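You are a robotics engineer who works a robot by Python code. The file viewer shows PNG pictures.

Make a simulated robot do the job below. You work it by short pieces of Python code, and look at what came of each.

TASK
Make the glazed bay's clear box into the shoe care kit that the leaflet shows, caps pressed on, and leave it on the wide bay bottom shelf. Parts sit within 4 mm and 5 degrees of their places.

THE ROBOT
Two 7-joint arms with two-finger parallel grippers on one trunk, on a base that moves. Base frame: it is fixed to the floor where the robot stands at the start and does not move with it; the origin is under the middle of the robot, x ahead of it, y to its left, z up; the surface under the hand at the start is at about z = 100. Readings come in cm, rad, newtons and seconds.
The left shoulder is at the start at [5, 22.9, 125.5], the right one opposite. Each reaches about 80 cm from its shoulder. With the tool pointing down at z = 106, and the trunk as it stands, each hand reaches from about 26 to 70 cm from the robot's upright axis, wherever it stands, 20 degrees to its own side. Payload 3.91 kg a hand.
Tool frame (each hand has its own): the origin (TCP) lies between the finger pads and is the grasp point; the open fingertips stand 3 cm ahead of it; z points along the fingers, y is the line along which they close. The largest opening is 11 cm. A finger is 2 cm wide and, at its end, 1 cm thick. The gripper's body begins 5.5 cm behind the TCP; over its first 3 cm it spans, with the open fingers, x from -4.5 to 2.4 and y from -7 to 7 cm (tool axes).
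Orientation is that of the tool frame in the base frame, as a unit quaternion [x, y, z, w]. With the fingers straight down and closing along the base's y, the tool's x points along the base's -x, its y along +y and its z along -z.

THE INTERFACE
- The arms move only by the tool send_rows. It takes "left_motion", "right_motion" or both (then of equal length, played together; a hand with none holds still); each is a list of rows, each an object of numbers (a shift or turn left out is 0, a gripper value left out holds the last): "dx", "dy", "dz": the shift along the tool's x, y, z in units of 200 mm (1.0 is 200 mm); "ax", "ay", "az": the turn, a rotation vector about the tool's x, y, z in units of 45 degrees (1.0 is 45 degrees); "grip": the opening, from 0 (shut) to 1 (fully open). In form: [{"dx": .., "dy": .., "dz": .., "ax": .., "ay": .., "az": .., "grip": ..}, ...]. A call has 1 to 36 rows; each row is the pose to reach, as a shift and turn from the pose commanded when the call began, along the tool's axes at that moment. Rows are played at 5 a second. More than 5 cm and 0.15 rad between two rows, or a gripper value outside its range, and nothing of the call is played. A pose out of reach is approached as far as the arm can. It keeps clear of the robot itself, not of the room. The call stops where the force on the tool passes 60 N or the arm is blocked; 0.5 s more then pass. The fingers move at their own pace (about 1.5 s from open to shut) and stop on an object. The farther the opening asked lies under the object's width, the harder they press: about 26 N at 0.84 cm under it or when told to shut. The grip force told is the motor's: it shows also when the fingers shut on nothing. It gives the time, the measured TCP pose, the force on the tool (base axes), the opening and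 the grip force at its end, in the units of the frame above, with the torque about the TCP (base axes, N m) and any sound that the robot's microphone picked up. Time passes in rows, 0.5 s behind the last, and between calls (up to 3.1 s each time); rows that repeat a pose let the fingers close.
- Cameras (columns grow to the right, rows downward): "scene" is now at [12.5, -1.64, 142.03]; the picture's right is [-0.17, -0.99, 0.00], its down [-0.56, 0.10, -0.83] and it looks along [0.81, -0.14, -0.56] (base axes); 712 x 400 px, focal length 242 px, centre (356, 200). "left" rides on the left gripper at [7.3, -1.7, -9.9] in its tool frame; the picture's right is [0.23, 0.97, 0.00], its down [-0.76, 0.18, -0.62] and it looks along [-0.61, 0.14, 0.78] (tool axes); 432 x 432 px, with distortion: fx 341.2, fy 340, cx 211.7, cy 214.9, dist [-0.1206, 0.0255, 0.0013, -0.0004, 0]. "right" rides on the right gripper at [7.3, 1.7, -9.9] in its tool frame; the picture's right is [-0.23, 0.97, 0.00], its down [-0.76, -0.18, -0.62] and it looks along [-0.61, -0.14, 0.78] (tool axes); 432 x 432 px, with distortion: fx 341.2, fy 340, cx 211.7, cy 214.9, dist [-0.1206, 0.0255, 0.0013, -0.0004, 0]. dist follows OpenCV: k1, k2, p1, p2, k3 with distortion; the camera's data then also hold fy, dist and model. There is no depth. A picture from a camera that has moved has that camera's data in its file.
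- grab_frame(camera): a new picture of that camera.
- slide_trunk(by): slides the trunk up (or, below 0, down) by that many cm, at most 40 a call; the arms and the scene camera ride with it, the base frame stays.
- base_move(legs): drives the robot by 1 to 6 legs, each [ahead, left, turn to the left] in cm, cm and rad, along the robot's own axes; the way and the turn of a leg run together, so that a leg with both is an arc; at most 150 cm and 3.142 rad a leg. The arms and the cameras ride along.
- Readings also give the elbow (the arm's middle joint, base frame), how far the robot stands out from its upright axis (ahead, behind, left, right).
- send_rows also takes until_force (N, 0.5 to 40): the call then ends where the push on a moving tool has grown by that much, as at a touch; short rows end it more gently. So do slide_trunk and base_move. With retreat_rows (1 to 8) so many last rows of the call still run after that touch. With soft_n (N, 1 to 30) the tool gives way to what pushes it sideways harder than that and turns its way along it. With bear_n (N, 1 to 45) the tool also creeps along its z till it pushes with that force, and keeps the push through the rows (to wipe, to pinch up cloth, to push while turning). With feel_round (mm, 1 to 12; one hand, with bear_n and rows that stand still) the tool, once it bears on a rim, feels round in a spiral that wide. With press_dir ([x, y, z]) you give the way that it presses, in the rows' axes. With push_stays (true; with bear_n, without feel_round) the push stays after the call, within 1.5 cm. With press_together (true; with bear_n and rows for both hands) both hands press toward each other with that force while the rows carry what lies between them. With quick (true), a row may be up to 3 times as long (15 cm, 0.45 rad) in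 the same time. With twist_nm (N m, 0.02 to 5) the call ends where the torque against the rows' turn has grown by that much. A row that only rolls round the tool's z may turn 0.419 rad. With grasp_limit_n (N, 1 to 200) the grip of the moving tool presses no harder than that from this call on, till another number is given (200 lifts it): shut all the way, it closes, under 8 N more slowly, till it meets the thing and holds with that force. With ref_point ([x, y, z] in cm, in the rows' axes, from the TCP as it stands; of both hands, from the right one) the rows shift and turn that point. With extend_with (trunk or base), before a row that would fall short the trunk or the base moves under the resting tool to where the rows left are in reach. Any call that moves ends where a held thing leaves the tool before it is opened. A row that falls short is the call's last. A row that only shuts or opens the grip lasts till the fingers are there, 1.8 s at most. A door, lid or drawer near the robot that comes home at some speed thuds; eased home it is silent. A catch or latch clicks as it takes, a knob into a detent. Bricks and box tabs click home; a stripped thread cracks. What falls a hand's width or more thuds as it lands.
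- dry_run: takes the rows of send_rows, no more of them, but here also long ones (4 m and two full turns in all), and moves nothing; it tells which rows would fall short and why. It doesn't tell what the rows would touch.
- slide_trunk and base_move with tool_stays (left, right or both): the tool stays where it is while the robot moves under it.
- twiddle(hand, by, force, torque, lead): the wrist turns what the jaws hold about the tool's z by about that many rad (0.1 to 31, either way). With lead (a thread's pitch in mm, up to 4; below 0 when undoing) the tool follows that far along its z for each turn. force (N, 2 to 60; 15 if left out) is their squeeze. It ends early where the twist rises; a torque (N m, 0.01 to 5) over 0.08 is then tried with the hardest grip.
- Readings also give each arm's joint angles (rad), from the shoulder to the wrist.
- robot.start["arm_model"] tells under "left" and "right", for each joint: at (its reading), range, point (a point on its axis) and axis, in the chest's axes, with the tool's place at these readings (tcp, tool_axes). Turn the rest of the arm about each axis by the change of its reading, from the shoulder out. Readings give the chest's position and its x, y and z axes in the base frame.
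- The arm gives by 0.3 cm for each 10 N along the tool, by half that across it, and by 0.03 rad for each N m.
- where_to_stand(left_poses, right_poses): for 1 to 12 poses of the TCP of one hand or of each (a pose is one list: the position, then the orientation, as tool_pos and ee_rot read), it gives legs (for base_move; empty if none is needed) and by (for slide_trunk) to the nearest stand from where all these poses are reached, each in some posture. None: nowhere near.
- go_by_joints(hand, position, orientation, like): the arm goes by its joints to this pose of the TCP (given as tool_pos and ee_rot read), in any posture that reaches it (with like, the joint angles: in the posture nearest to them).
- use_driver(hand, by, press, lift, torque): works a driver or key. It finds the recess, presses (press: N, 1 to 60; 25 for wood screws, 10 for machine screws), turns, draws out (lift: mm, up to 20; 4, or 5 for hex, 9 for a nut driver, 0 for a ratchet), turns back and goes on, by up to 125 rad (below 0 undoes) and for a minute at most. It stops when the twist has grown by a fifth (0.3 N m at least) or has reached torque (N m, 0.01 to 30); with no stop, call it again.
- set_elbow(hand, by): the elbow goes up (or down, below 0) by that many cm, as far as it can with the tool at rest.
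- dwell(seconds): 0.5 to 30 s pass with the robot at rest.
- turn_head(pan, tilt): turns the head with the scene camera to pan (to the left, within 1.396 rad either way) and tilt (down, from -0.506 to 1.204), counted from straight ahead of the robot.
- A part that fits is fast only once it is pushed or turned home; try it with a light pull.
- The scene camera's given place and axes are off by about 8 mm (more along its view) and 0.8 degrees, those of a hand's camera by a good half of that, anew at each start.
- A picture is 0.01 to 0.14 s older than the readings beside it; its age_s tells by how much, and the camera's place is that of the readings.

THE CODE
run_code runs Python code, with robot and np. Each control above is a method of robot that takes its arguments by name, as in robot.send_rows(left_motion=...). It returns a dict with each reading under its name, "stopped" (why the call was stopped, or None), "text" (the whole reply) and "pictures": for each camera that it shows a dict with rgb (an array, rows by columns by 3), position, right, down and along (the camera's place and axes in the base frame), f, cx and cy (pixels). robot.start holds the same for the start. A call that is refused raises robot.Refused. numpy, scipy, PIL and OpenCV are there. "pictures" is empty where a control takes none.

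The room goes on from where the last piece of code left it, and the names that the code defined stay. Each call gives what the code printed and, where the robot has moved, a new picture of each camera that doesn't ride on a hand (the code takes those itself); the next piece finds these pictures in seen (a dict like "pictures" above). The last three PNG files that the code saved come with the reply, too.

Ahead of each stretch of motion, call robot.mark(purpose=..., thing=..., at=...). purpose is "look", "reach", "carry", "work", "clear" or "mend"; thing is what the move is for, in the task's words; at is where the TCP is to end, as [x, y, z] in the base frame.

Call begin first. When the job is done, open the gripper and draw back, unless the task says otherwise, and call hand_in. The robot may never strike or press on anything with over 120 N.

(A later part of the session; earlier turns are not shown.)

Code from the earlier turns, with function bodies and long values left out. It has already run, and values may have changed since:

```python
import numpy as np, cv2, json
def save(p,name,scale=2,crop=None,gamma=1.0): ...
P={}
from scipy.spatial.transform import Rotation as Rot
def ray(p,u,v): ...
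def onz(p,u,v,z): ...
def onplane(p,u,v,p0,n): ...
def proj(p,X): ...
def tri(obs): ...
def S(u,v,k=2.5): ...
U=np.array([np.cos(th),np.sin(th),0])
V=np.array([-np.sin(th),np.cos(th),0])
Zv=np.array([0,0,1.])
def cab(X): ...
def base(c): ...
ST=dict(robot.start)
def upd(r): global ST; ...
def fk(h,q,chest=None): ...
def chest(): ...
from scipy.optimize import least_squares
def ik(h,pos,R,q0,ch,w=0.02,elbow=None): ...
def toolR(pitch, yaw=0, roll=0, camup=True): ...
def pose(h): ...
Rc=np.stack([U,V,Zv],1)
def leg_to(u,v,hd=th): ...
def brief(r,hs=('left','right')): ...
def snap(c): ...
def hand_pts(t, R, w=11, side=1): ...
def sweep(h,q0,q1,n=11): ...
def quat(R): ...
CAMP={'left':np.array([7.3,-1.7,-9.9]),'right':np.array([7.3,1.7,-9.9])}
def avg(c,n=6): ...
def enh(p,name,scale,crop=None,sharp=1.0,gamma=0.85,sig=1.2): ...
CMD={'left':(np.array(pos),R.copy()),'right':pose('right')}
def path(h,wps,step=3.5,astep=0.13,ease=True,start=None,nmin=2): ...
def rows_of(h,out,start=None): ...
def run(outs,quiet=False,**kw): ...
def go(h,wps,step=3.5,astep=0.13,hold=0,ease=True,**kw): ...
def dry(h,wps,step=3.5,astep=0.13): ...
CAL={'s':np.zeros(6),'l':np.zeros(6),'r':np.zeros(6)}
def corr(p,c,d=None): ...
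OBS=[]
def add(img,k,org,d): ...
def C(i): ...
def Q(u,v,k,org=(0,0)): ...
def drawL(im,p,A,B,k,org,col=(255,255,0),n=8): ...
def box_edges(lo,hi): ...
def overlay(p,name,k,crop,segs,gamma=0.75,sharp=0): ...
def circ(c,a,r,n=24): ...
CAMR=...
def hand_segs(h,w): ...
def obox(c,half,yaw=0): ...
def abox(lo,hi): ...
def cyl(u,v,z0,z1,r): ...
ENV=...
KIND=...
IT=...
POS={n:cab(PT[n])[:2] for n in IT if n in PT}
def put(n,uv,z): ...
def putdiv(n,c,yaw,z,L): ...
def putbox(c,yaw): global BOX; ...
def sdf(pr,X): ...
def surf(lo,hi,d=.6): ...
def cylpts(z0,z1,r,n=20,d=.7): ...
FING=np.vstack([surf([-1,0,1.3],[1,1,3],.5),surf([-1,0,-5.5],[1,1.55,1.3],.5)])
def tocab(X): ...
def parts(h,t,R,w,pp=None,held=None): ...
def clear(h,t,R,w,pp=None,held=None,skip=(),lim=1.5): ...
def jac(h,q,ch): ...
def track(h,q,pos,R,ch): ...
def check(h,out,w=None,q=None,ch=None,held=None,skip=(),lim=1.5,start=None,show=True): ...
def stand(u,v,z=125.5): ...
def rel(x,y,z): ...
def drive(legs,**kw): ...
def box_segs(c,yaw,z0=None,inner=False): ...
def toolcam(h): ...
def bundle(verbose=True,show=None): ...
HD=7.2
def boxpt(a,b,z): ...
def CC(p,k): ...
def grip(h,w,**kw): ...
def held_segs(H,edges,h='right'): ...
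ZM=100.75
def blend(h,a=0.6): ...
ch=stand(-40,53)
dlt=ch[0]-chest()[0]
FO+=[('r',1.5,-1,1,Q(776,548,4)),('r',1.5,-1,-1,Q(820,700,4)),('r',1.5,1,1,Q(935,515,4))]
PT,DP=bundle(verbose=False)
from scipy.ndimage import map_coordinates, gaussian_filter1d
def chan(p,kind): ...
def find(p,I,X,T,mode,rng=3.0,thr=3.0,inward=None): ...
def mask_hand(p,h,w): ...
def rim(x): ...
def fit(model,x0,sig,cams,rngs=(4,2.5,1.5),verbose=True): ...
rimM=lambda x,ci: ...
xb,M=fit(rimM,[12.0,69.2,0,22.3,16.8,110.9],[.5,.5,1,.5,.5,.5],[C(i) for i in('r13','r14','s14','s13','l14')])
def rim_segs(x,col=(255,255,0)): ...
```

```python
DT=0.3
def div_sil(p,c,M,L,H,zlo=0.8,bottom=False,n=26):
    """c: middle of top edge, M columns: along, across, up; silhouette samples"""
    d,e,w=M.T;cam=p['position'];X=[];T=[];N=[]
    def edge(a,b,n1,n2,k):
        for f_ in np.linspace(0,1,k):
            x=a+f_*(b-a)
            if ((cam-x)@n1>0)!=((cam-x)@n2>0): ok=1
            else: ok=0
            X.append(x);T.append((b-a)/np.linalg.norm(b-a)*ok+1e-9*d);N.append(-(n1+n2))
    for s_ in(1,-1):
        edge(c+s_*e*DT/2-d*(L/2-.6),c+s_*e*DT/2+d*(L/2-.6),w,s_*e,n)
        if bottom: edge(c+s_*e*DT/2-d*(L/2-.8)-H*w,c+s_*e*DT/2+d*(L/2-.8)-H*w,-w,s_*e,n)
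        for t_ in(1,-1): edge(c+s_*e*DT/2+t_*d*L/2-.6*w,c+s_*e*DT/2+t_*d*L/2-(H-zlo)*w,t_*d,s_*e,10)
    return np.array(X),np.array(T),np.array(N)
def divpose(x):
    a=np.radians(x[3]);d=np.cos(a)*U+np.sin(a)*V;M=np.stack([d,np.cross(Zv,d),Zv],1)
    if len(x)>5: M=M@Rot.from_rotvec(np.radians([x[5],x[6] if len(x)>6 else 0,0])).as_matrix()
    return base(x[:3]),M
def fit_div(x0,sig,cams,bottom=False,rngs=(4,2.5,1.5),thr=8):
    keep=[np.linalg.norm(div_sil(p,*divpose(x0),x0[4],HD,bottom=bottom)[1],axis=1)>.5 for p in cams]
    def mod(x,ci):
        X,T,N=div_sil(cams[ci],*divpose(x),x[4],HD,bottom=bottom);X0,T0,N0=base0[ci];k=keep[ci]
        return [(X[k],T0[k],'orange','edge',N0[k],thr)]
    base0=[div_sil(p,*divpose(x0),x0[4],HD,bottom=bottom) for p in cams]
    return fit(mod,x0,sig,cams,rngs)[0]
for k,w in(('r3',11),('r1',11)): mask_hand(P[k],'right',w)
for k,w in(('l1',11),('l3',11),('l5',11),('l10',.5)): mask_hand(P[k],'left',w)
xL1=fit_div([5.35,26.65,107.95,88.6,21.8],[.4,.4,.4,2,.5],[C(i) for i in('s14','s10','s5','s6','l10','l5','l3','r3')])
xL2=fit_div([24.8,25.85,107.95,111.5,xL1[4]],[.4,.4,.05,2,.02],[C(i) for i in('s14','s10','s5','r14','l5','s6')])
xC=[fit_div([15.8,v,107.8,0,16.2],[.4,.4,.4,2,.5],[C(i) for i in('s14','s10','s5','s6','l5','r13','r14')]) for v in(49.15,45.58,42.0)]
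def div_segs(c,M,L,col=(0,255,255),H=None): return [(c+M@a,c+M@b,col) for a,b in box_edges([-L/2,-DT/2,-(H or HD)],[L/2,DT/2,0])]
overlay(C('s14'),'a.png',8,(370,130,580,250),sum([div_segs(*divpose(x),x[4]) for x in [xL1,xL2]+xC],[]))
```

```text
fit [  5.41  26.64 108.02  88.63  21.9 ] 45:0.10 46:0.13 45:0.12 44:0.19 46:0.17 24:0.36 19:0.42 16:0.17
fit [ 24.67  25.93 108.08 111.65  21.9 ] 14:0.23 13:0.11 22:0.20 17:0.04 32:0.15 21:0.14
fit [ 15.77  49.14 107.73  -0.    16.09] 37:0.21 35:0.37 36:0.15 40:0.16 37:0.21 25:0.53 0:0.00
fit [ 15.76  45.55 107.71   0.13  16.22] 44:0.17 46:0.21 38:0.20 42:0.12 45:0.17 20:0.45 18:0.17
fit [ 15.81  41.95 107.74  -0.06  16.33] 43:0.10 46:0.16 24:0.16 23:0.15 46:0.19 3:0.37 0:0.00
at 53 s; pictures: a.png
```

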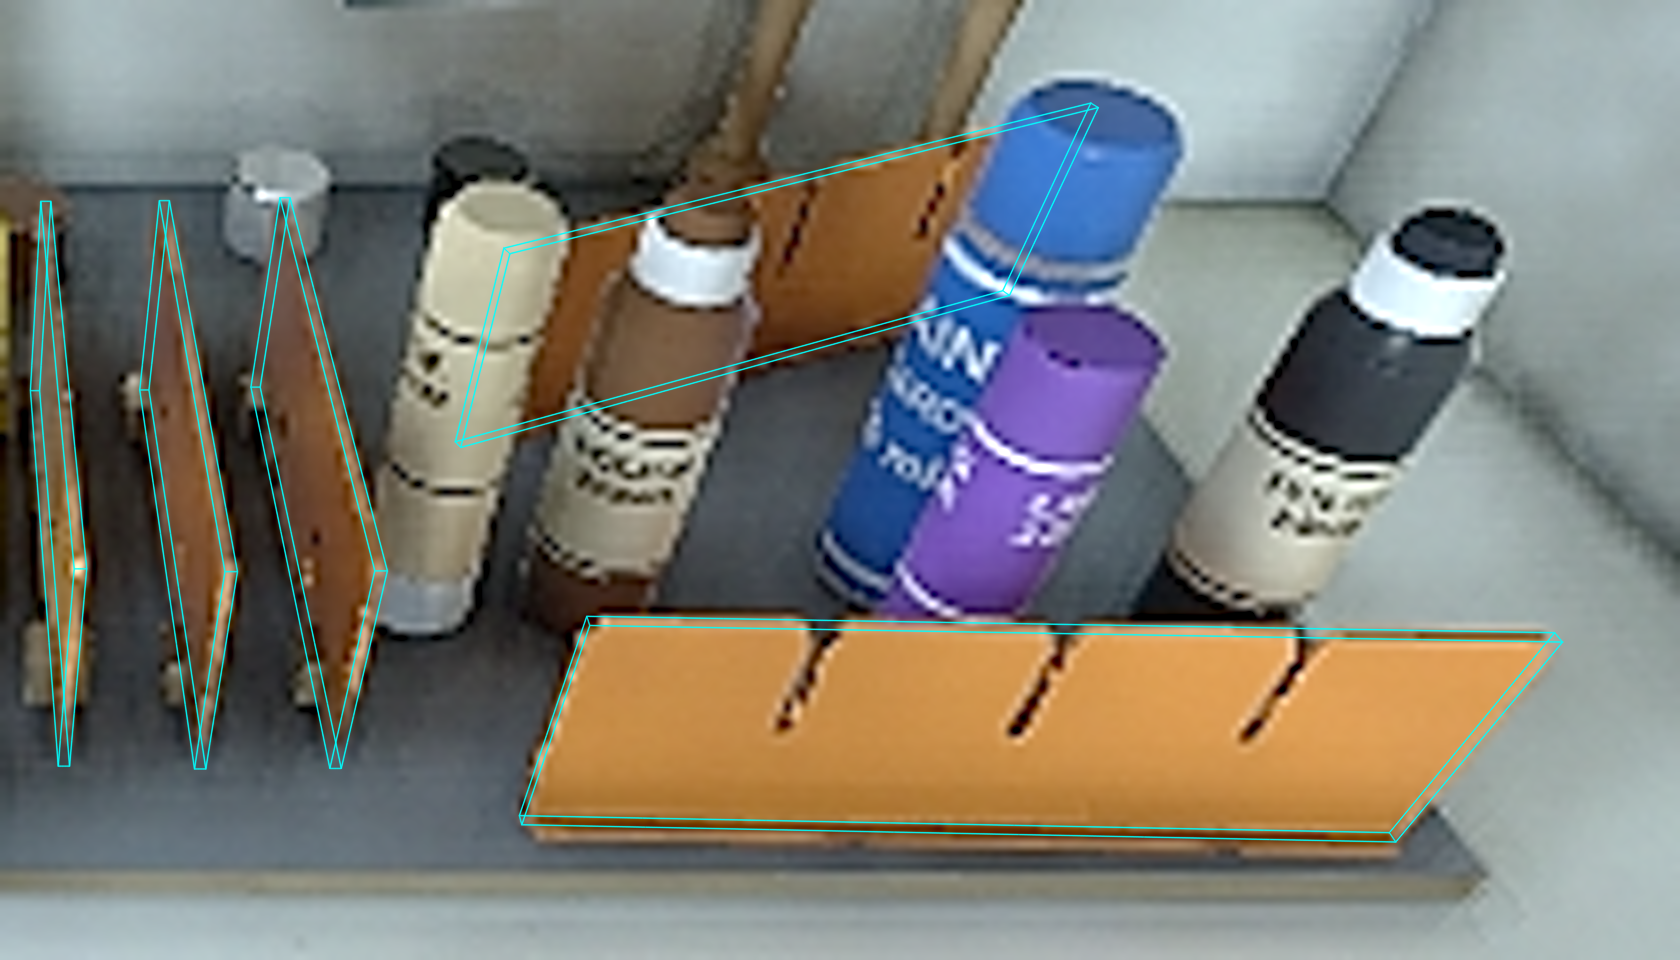

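```python
for n in IT:
    if n in PT: put(n,cab(PT[n])[:2],ZM)
KIND['tube']=[(0,13.0,1.65)];KIND['polish']=[(0,10.7,1.85),(10.7,12.6,1.35),(12.6,13.4,1.0)]
for n in IT: put(n,POS[n],ZM)
HD=7.3;LD=21.9;LC=16.25;BT=.3;BL,BW,BH=22.72,17.15,10.65;ZF=100.6
def putdiv(n,c,yaw,z,L):
    H=HD if L>20 else 7.0
    ENV[n]=[obox([c[0],c[1],z+H/2],[L/2,.15,H/2],yaw)]+([obox([c[0],c[1],z+.15],[L/2-.3,.9,.15],yaw)] if L>20 else [])
putdiv('L1',xL1,xL1[3],ZM,LD);putdiv('L2',xL2,xL2[3],ZM,LD)
for n,x in zip(('c1','c2','c3'),xC): putdiv(n,x,0,ZM,LC)
ENV['holders']=[abox([u-.7,v-.9,ZM],[u+.7,v+.9,ZM+1.6]) for u in(10,21.5) for v in(49.14,45.55,41.95)]
putbox([11.95,69.3],0.3);PITCH=5.52
def fmt(c,n=5): return ', '.join('%s %.1f'%kv for kv in sorted(c.items(),key=lambda x:x[1])[:n])
def dirv(yaw): return np.array([np.cos(np.radians(yaw)),np.sin(np.radians(yaw)),0])
for p_,hz in((60,.7),(66,.6),(72,.6)):
  for a in(-9,-8,-6.5,-4,-2,0,3,6):
    T1=np.array([xL1[0],xL1[1],108.03+hz])+a*dirv(88.63);T2=boxpt(a,PITCH/2,ZF+HD+hz);T3=T2+[0,0,10.8]
    print(p_,a,'| pick',fmt(clear('right',base(T1),toolR(p_,88.63),1.6,skip=['L1'],lim=2),2),'| place',fmt(clear('right',base(T2),toolR(p_,0),1.6,lim=2),2),'| wrist top %.1f at u %.1f'%(T3[2]+19*np.sin(np.radians(p_))+3.1,T3[0]-19*np.cos(np.radians(p_))))
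```

```text
60 -9 | pick body-black 1.0 | place fing-box -0.1, body-partL 0.9 | wrist top 139.0 at u -6.6
60 -8 | pick body-black 0.7 | place fing-box 0.5, body-partL 0.9 | wrist top 139.0 at u -5.6
60 -6.5 | pick body-black 0.4 | place body-partL 0.9, body-box 1.3 | wrist top 139.0 at u -4.1
60 -4 | pick body-black 0.5, fing-purple 1.3 | place body-box 0.6, body-partL 0.9 | wrist top 139.0 at u -1.6
60 -2 | pick fing-purple 0.3, body-black 1.3 | place body-partL 0.9, body-box 1.3 | wrist top 139.0 at u 0.4
60 0 | pick fing-purple 0.3, body-purple 0.7 | place body-partL 0.8, body-box 1.3 | wrist top 139.0 at u 2.4
60 3 | pick body-purple -0.4, fing-purple 0.3 | place body-partL 0.8, body-box 1.3 | wrist top 139.0 at u 5.4
60 6 | pick body-purple -0.5, fing-purple 1.4 | place body-partL 0.8, body-box 1.3 | wrist top 139.0 at u 8.4
66 -9 | pick body-black 0.8 | place fing-box -0.1, body-partL 0.9 | wrist top 139.8 at u -4.8
66 -8 | pick body-black 0.7 | place fing-box 0.8, body-partL 0.9 | wrist top 139.8 at u -3.8
66 -6.5 | pick body-black 0.4 | place body-partL 0.9, body-box 1.6 | wrist top 139.8 at u -2.3
66 -4 | pick body-black 0.6, fing-purple 1.5 | place body-partL 0.9, body-box 1.3 | wrist top 139.8 at u 0.2
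66 -2 | pick fing-purple 0.4, body-purple 1.3 | place body-partL 0.9, body-box 1.6 | wrist top 139.8 at u 2.2
66 0 | pick fing-purple 0.3, body-purple 0.5 | place body-partL 0.8, body-box 1.6 | wrist top 139.8 at u 4.2
66 3 | pick body-purple -0.5, fing-purple 0.3 | place body-partL 0.8, body-box 1.6 | wrist top 139.8 at u 7.2
66 6 | pick body-purple -0.4, fing-purple 1.8 | place body-partL 0.8, body-box 1.6 | wrist top 139.8 at u 10.2
72 -9 | pick body-black 0.8 | place fing-box 0.2, body-partL 0.9 | wrist top 140.5 at u -2.9
72 -8 | pick body-black 0.7 | place body-partL 0.9, fing-box 1.2 | wrist top 140.5 at u -1.9
72 -6.5 | pick body-black 0.4 | place body-partL 0.9 | wrist top 140.5 at u -0.4
72 -4 | pick body-black 1.0, fing-purple 1.7 | place body-partL 0.9 | wrist top 140.5 at u 2.1
72 -2 | pick fing-purple 0.4, body-purple 1.1 | place body-partL 0.9 | wrist top 140.5 at u 4.1
72 0 | pick fing-purple 0.3, body-purple 0.5 | place body-partL 0.8 | wrist top 140.5 at u 6.1
72 3 | pick body-purple -0.3, fing-purple 0.3 | place body-partL 0.8 | wrist top 140.5 at u 9.1
72 6 | pick body-purple -0.4, body-brown 1.7 | place body-partL 0.8 | wrist top 140.5 at u 12.1
at 53 s; pictures: none, as the robot has not moved
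```

```python
CMD['right']=pose('right')
aL=-7.6;hz=.7;pL=62
G=np.array([xL1[0],xL1[1],108.03+hz])+aL*dirv(88.63);Rg=toolR(pL,88.63)
W=[([8,32,120.5],toolR(44,38),2.0),([4.6,21,116],toolR(58,76)),(G+[0,-.5,3.8],Rg),(G,Rg)]
o=path('right',W,step=3.2,astep=.14);q=check('right',o,lim=2.0);d=dry('right',W)
```

```text
14 rows, ik err 0.01 q end [ 1.76  1.28 -1.78  1.67 -1.06  1.35 -1.22] elb [-23.51   0.66 126.52] q4 1.66..2.16 q5 -2.33..-1.03 q6 0.92..1.44 q7 -1.22..1.44
    body-black 0.6@13, fing-L1 0.8@12
15 rows; every row is in reach
at 53 s; pictures: scene
```

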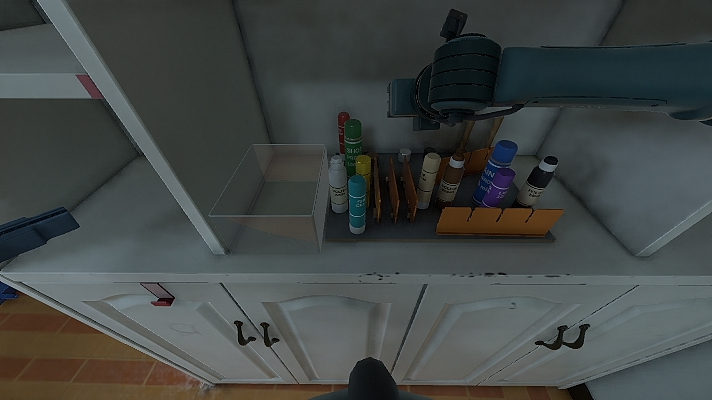

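```python
robot.mark(purpose="reach", thing="long divider", at=list(base(G)))
r=go('right',W[:3],step=3.2,astep=.14);blend('right')
def shot(h='right',n=3):
    """hand picture, calibrated, with its pose averaged with the tool reading"""
    p=avg(h,n);t,R=pose(h)
    M=np.stack([p['right'],p['down'],p['along']],1);M2=R@CAMR[h]
    Mm=Rot.from_matrix(np.array([M,M2])).mean().as_matrix()
    p['position']=(p['position']+t+R@CAMP[h])/2;p['right'],p['down'],p['along']=Mm.T
    mask_hand(p,h,ST[h+'_width']);p['tool']=(p['position']-Mm@CAMR[h].T@CAMP[h],Rot.from_matrix(Mm@CAMR[h].T).as_matrix())
    return corr(p,CAL[h[0]])
def head(n=3): return corr(avg('scene',n),CAL['s'])
pr=shot();ps=head()
x=fit_div(xL1,[.4,.4,.02,2,.02],[pr]);x=fit_div(xL1,[.4,.4,.02,2,.02],[ps])
overlay(pr,'a.png',3,(0,0,432,300),div_segs(*divpose(xL1),LD))
```

```text
t 55.7 stopped: None
  right [  5.27  18.54 112.54] pitch 62.0 yaw 88.9 w 1.98 gf 0.1 F(uvz) [-0.03  0.1   0.8 ] T [-0.01 -0.    0.01] q [1.784, 1.288, -1.705, 1.655, -1.052, 1.45, -1.192] elb [-23.6    0.63 127.2 ]
  > right joints allow a turn about the tool's z of: [4.189, -1.745]
fit [  5.38  26.68 108.02  88.51  21.9 ] 21:0.04
fit [  5.37  26.65 108.02  88.7   21.9 ] 43:0.09
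at 56 s; pictures: scene, a.png
```

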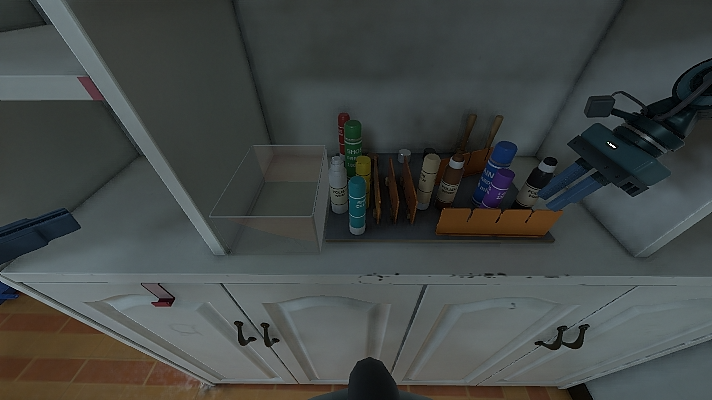

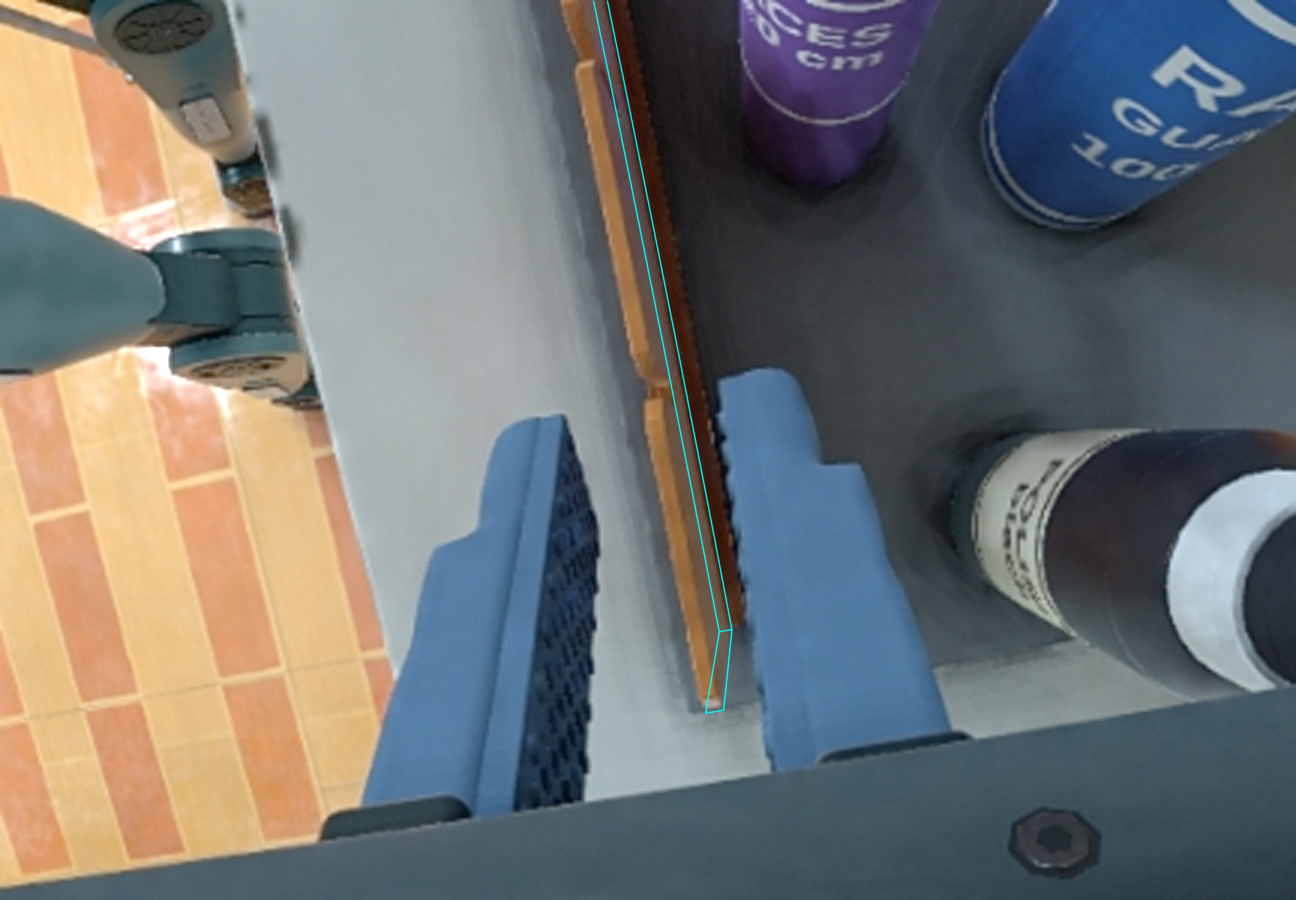

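```python
def drawL(im,p,A,B,k,org,col=(255,255,0),n=None):
    n=max(2,int(np.linalg.norm(A-B)/.7));X=np.linspace(A,B,n);Y=X-p['position'];z=Y@p['along'];ok=z>1
    if 'dist' in p: ok&=np.hypot(Y@p['right'],Y@p['down'])/np.maximum(z,1e-3)<1.25
    if ok.sum()<2: return
    uv=(proj(p,X[ok])-org+.5)*k-.5
    cv2.polylines(im,[np.round(uv*16).astype(np.int32)],False,col,1,cv2.LINE_AA,4)
G=np.array([5.39,26.66,108.03+hz])+aL*dirv(88.6)
r=run({'right':path('right',[(G,Rg)],step=1.8)+[(base(G),Rg,0.0)]});blend('right',.5)
pr=shot();ps=head()
def tool_est(pr):
    t,R=pr['tool'];p,Rc_=CMD['right'];return (2*t+p)/3,Rot.from_matrix(np.array([R,R,Rc_])).mean().as_matrix()
t,R=tool_est(pr)
x=fit_div(xL1,[.4,.4,.02,2,.02],[pr]);x2=fit_div(xL1,[.4,.4,.02,2,.02],[ps])
c,M=divpose([5.39,26.66,108.03,88.6]);HH=(R.T@(c-t),R.T@M);print(HH[0],Rot.from_matrix(HH[1].T@toolR(pL,0).T@Rc).as_rotvec()*57.3)
overlay(pr,'a.png',3,(0,0,432,300),div_segs(*divpose(xL1),LD))
```

```text
t 57.4 stopped: None
  right [  5.17  19.1  108.79] pitch 62.0 yaw 88.6 w 0.27 gf 26.4 F(uvz) [ 0.64 -0.44 -0.4 ] T [ 0.02 -0.02  0.  ] q [1.705, 1.292, -1.726, 1.676, -1.08, 1.354, -1.216] elb [-23.6    0.9  126.24]
  > right joints allow a turn about the tool's z of: [4.189, -1.745]
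fit [  5.37  26.64 108.02  88.45  21.9 ] 5:0.06
fit [  5.44  26.57 108.02  88.61  21.9 ] 40:0.12
[6.32 0.01 4.19] [ 0.03  0.02 -0.12]
at 57 s; pictures: scene, a.png
```

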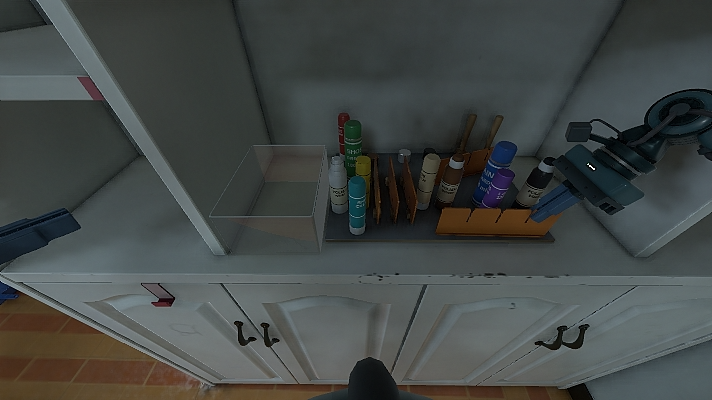

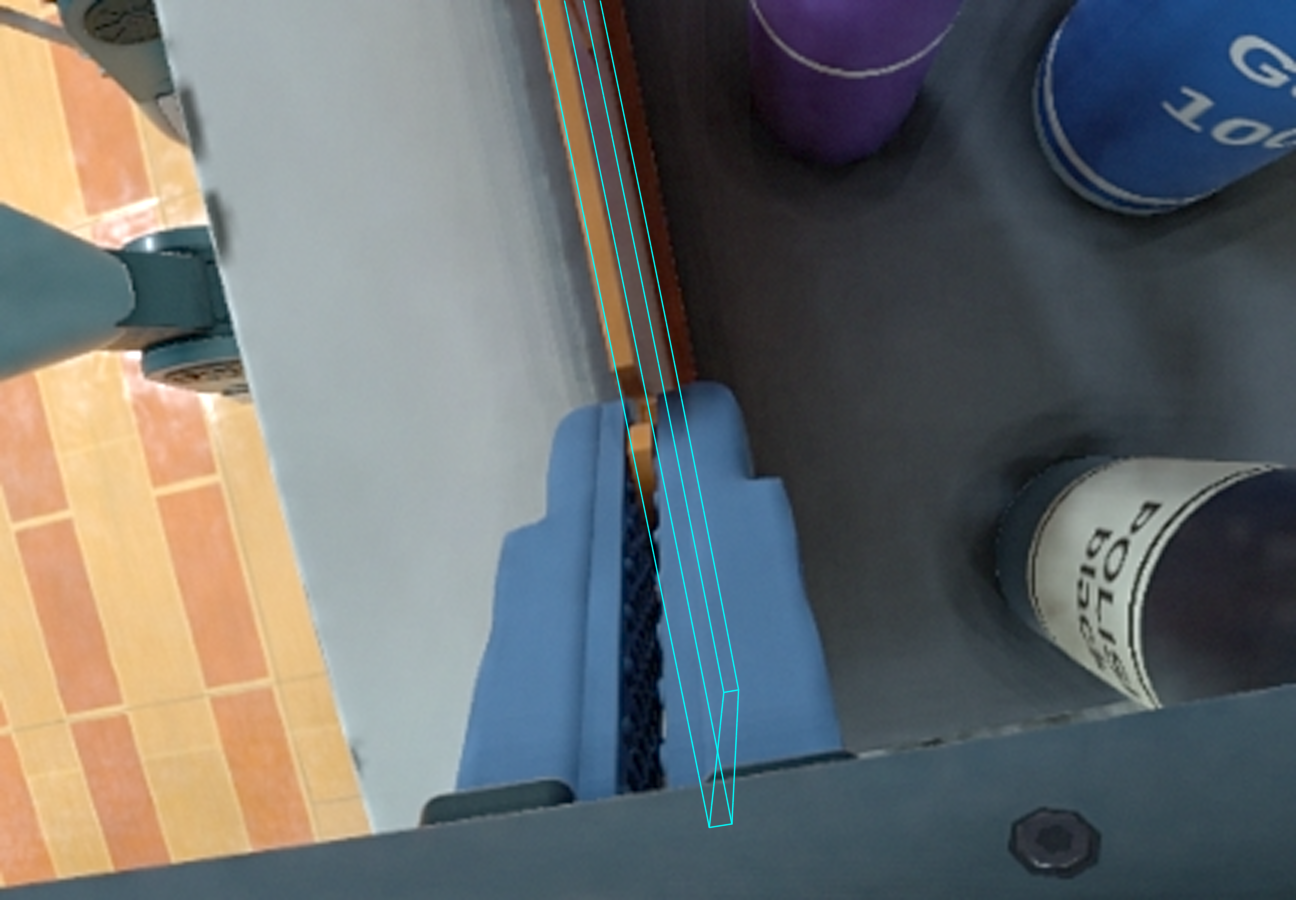

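```python
def Mz(yaw,tilt=0,pit=0):
    a=np.radians(yaw);d=np.cos(a)*U+np.sin(a)*V
    return np.stack([d,np.cross(Zv,d),Zv],1)@Rot.from_rotvec(np.radians([tilt,0,0])).as_matrix()@Rot.from_rotvec(np.radians([0,pit,0])).as_matrix()
def via(c,M,H=None,g=None):
    """tool waypoint that puts the held frame at cab point c with axes M"""
    H=H or HH;R=M@H[1].T;t=base(c)-R@H[0];return (cab(t),R) if g is None else (cab(t),R,g)
def held_div(L,H,foot):
    X=surf([-L/2,-.15,-H],[L/2,.15,0],.7)
    if foot: X=np.vstack([X,surf([-L/2+.3,-.9,-H],[L/2-.3,.9,-H+.3],.7)])
    return X@HH[1].T+HH[0]
hd=held_div(LD,HD,True);ENV.pop('L1',None)
ztop=111.6+HD
W=[(G+[-1.2,.3,2.6],Rg),([-3,30,117.5],toolR(pL,80)),([-4.5,49,120.2],toolR(pL,60)),([1,63.5,120.2],toolR(pL,33)),via(boxpt(0,2.2,ztop),Mz(18.3))]
o=path('right',W,step=3.4,astep=.13);q=check('right',o,held=hd,lim=1.6);d=dry('right',W)
W2=[via(boxpt(0,2.3,110.0+HD),Mz(17)),via(boxpt(0,2.7,107.0+HD),Mz(4)),via(boxpt(0,PITCH/2,104.5+HD),Mz(.3)),via(boxpt(0,PITCH/2,ZF+HD),Mz(.3))]
o2=path('right',W2,step=1.5,astep=.06,start=o[-1][:2]);check('right',o2,held=hd,lim=1.2,q=q,start=o[-1][:2])
```

```text
19 rows, ik err 0.02 q end [ 2.1  -0.16 -1.76  1.42 -1.48  1.24  1.29] elb [ -7.86  36.81 140.23] q4 1.42..2.29 q5 -1.50..-1.07 q6 1.11..1.42 q7 -1.20..1.29
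    held-box 0.8@18, held-mat 0.8@0, held-counter 1.3@0, body-black 1.4@0
18 rows; every row is in reach
11 rows, ik err 0.02 q end [ 1.9  -0.38 -1.89  1.27 -1.64  1.28  1.68] elb [ -7.42  43.23 133.66] q4 1.26..1.43 q5 -1.64..-1.49 q6 1.23..1.29 q7 1.30..1.68
    held-box -0.0@10, held-counter 0.2@10, body-partL 0.9@7, fing-box 1.0@10
at 57 s; pictures: scene
```

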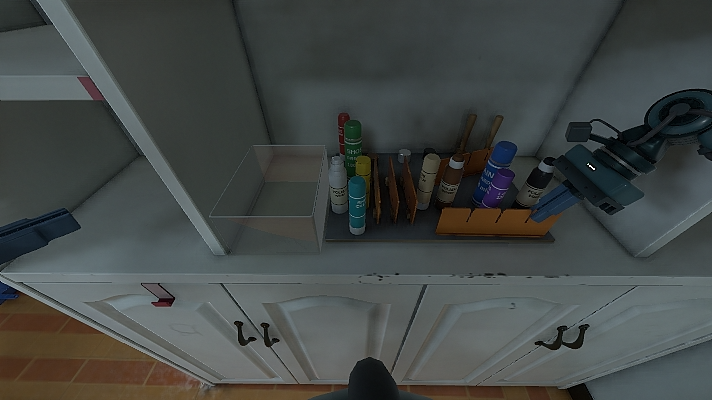

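```python
robot.mark(purpose="carry", thing="long divider", at=list(base(W2[-1][0])))
r=run({'right':o});blend('right',.6)
pr=shot();ps=head();t,R=tool_est(pr)
XB=np.array([11.95,69.3,.3,22.42,16.85,110.97])
def fitbox(cams,x0=None): return fit(rimM,XB if x0 is None else x0,[.4,.4,1,.01,.01,.01],cams)[0]
def held_x(t,R):
    c=t+R@HH[0];M=R@HH[1];e=Rot.from_matrix(Rc.T@M).as_euler('ZXY',degrees=True);return np.r_[cab(c),e[0],LD,e[1],e[2]]
xh=held_x(t,R);print('held',xh)
fitbox([pr]);fitbox([ps])
fit_div(xh,[.4,.4,.3,2,.01,1,1],[ps],bottom=True)
overlay(pr,'a.png',3,(0,0,432,300),div_segs(t+R@HH[0],R@HH[1],LD)+rim_segs(XB,(255,0,0)))
overlay(ps,'b.png',8,(170,70,370,270),div_segs(t+R@HH[0],R@HH[1],LD)+rim_segs(XB,(255,0,0)))
```

```text
t 61.8 stopped: None
  right [  4.58  69.32 119.51] pitch 62.0 yaw 18.4 w 0.26 gf 25.9 F(uvz) [ 0.77  0.22 -0.8 ] T [0.01 0.04 0.  ] q [2.129, -0.164, -1.777, 1.429, -1.45, 1.22, 1.292] elb [ -8.14  37.07 140.69]
  > right joints allow a turn about the tool's z of: [1.745, -4.189]
held [ 11.81  71.66 118.8   18.36  21.9   -0.03  -0.02]
fit [ 12.05  69.32   0.2   22.42  16.75 110.97] 42:0.08
fit [ 12.    69.31   0.36  22.42  16.85 110.97] 83:0.09
fit [ 11.55  71.62 118.72  17.89  21.9   -3.41  -0.05] 27:0.14
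at 62 s; pictures: scene, a.png, b.png
```

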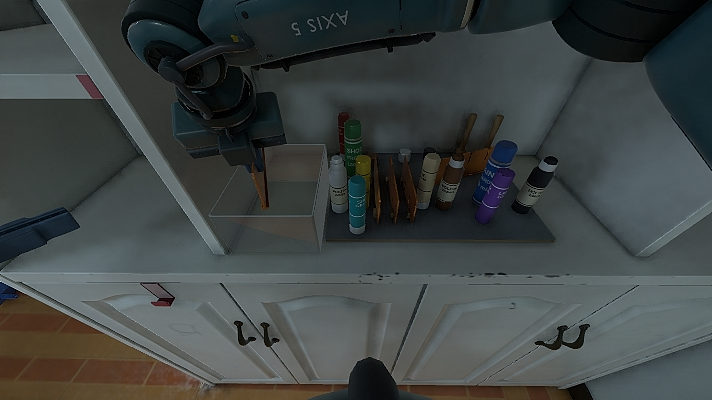

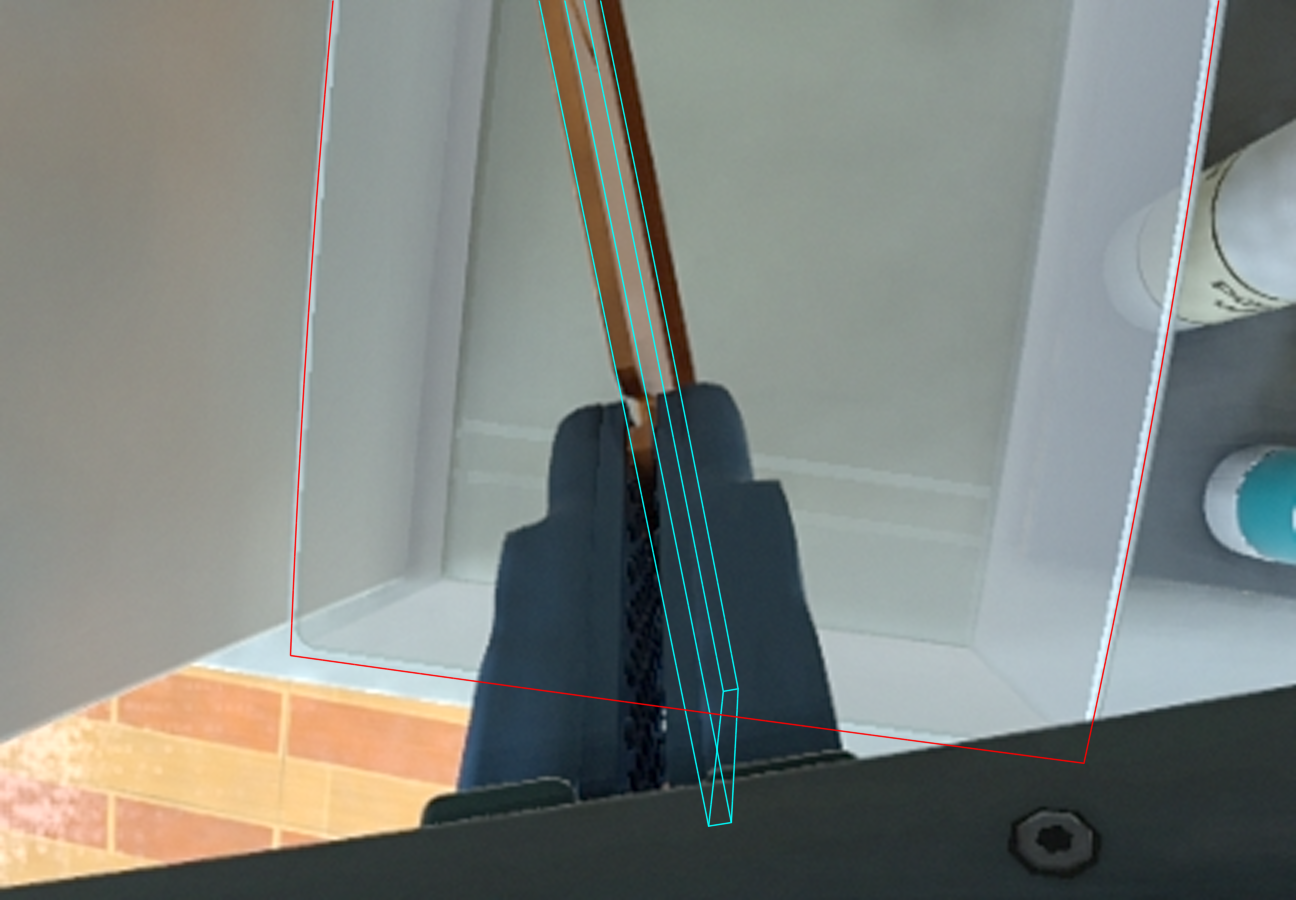

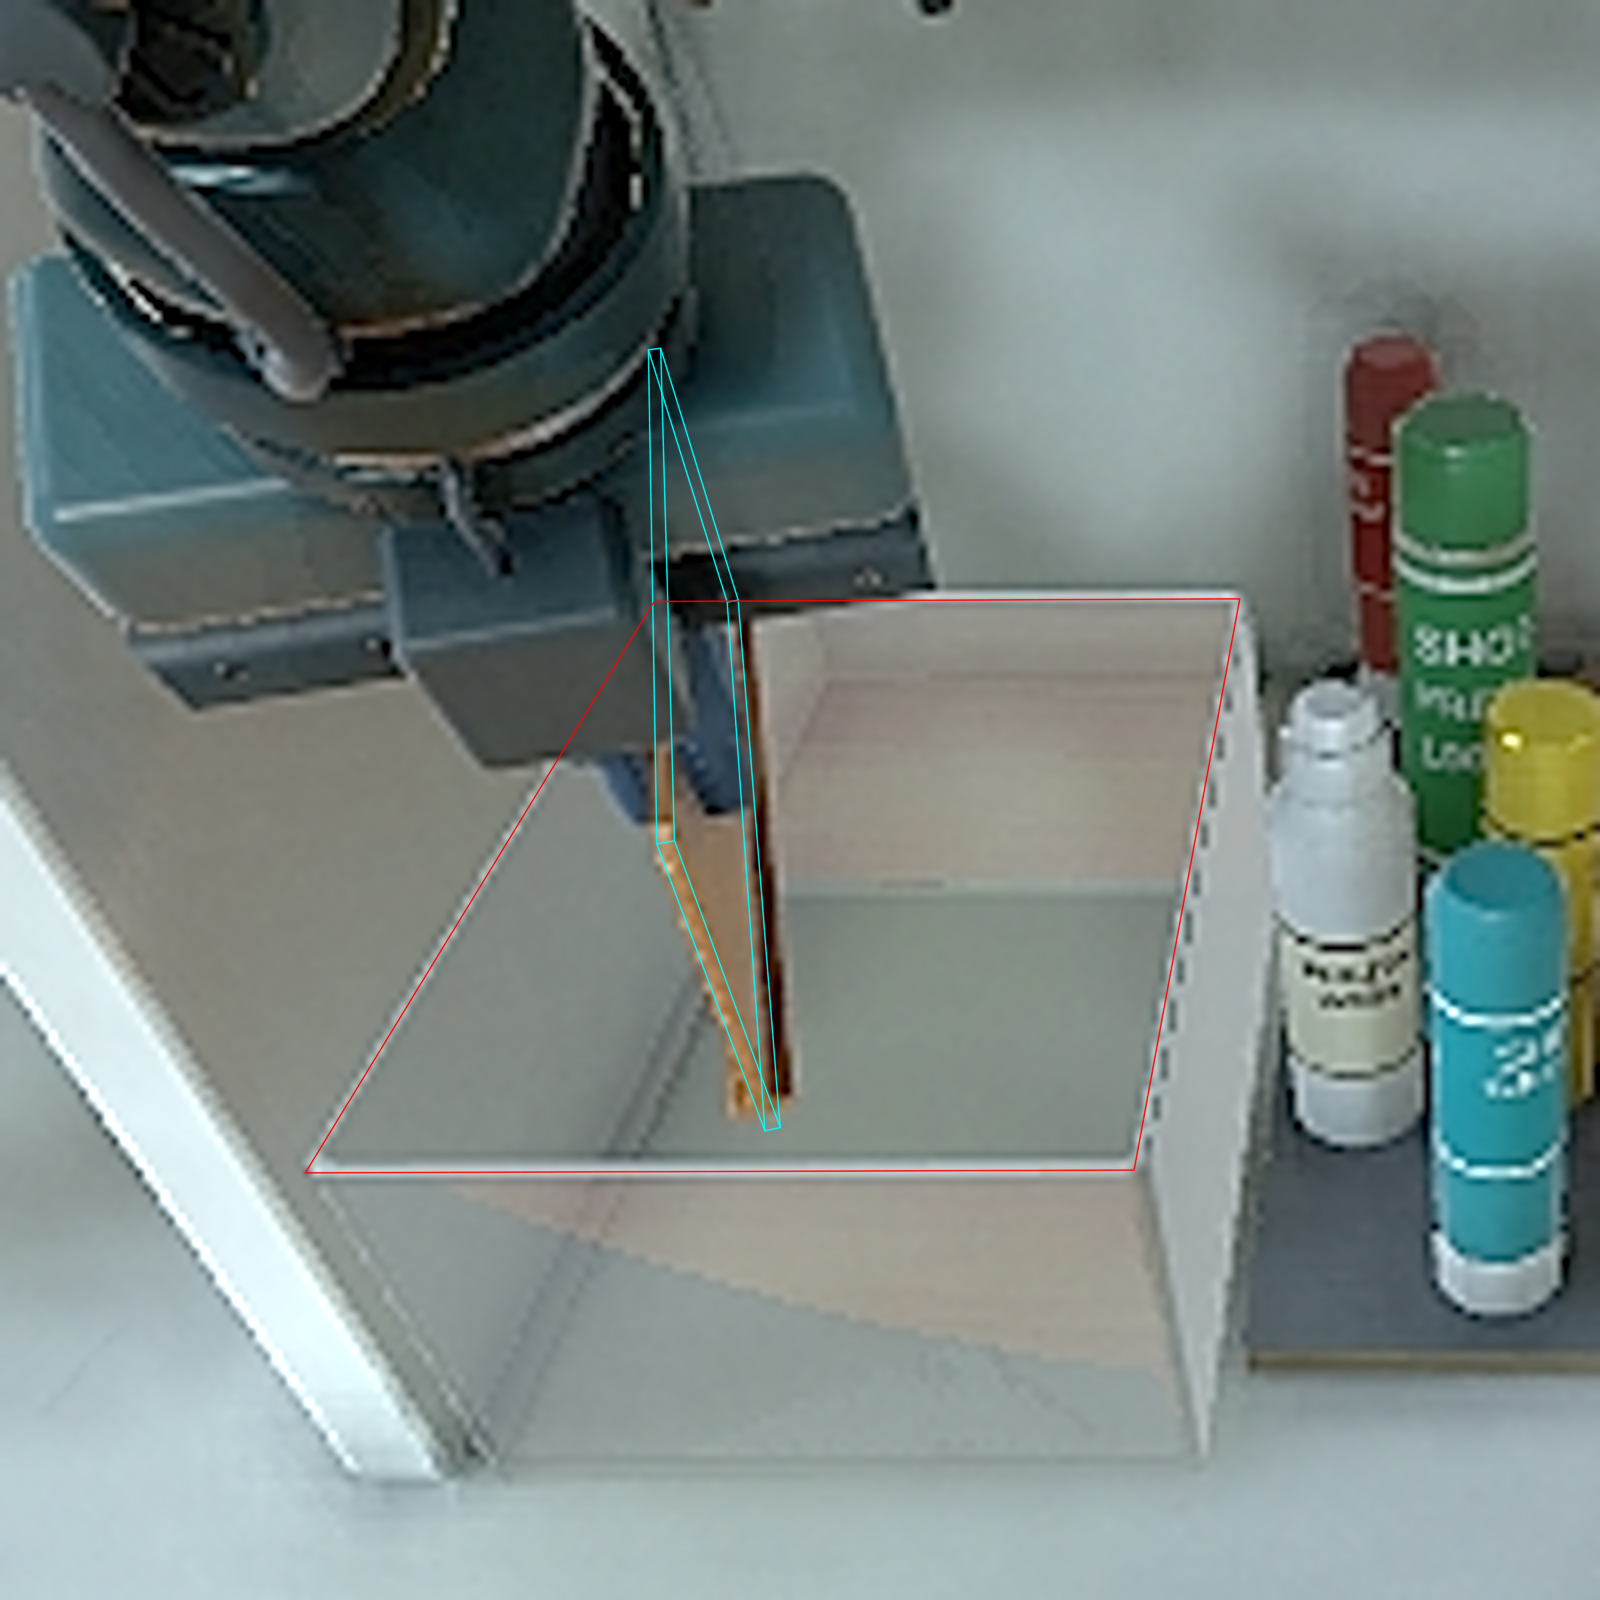

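```python
CMD['right']=(t,R)
putbox([12.03,69.31],.3)
W2=[via(boxpt(0,2.3,110.0+HD),Mz(17)),via(boxpt(0,2.7,107.0+HD),Mz(4)),via(boxpt(0,PITCH/2,104.5+HD),Mz(.3)),via(boxpt(0,PITCH/2,ZF+HD+.1),Mz(.3))]
r=go('right',W2,step=1.2,astep=.06,until_force=5)
pr=shot();ps=head();t,R=tool_est(pr);xh=held_x(t,R);print('held',xh)
x1=fitbox([pr]);x2=fitbox([ps])
overlay(pr,'a.png',3,(0,0,432,300),div_segs(t+R@HH[0],R@HH[1],LD)+rim_segs(XB,(255,0,0)))
overlay(ps,'b.png',8,(190,120,350,270),div_segs(t+R@HH[0],R@HH[1],LD)+rim_segs(XB,(255,0,0)))
```

```text
t 66.9 stopped: None
  right [  4.51  71.93 108.85] pitch 62.1 yaw 0.2 w 0.26 gf 26.3 F(uvz) [-0.11  0.39 -0.6 ] T [0.01 0.04 0.02] q [1.958, -0.389, -1.936, 1.278, -1.567, 1.232, 1.679] elb [ -7.93  43.49 134.84]
  > right joints allow a turn about the tool's z of: [1.222, -4.538]
held [ 12.03  71.99 108.07   0.46  21.9   -0.12   0.03]
fit [ 11.95  69.23   0.08  22.42  16.85 110.97] 9:0.08
fit [ 12.01  69.29   0.51  22.42  16.85 110.97] 52:0.09
at 67 s; pictures: scene, a.png, b.png
```

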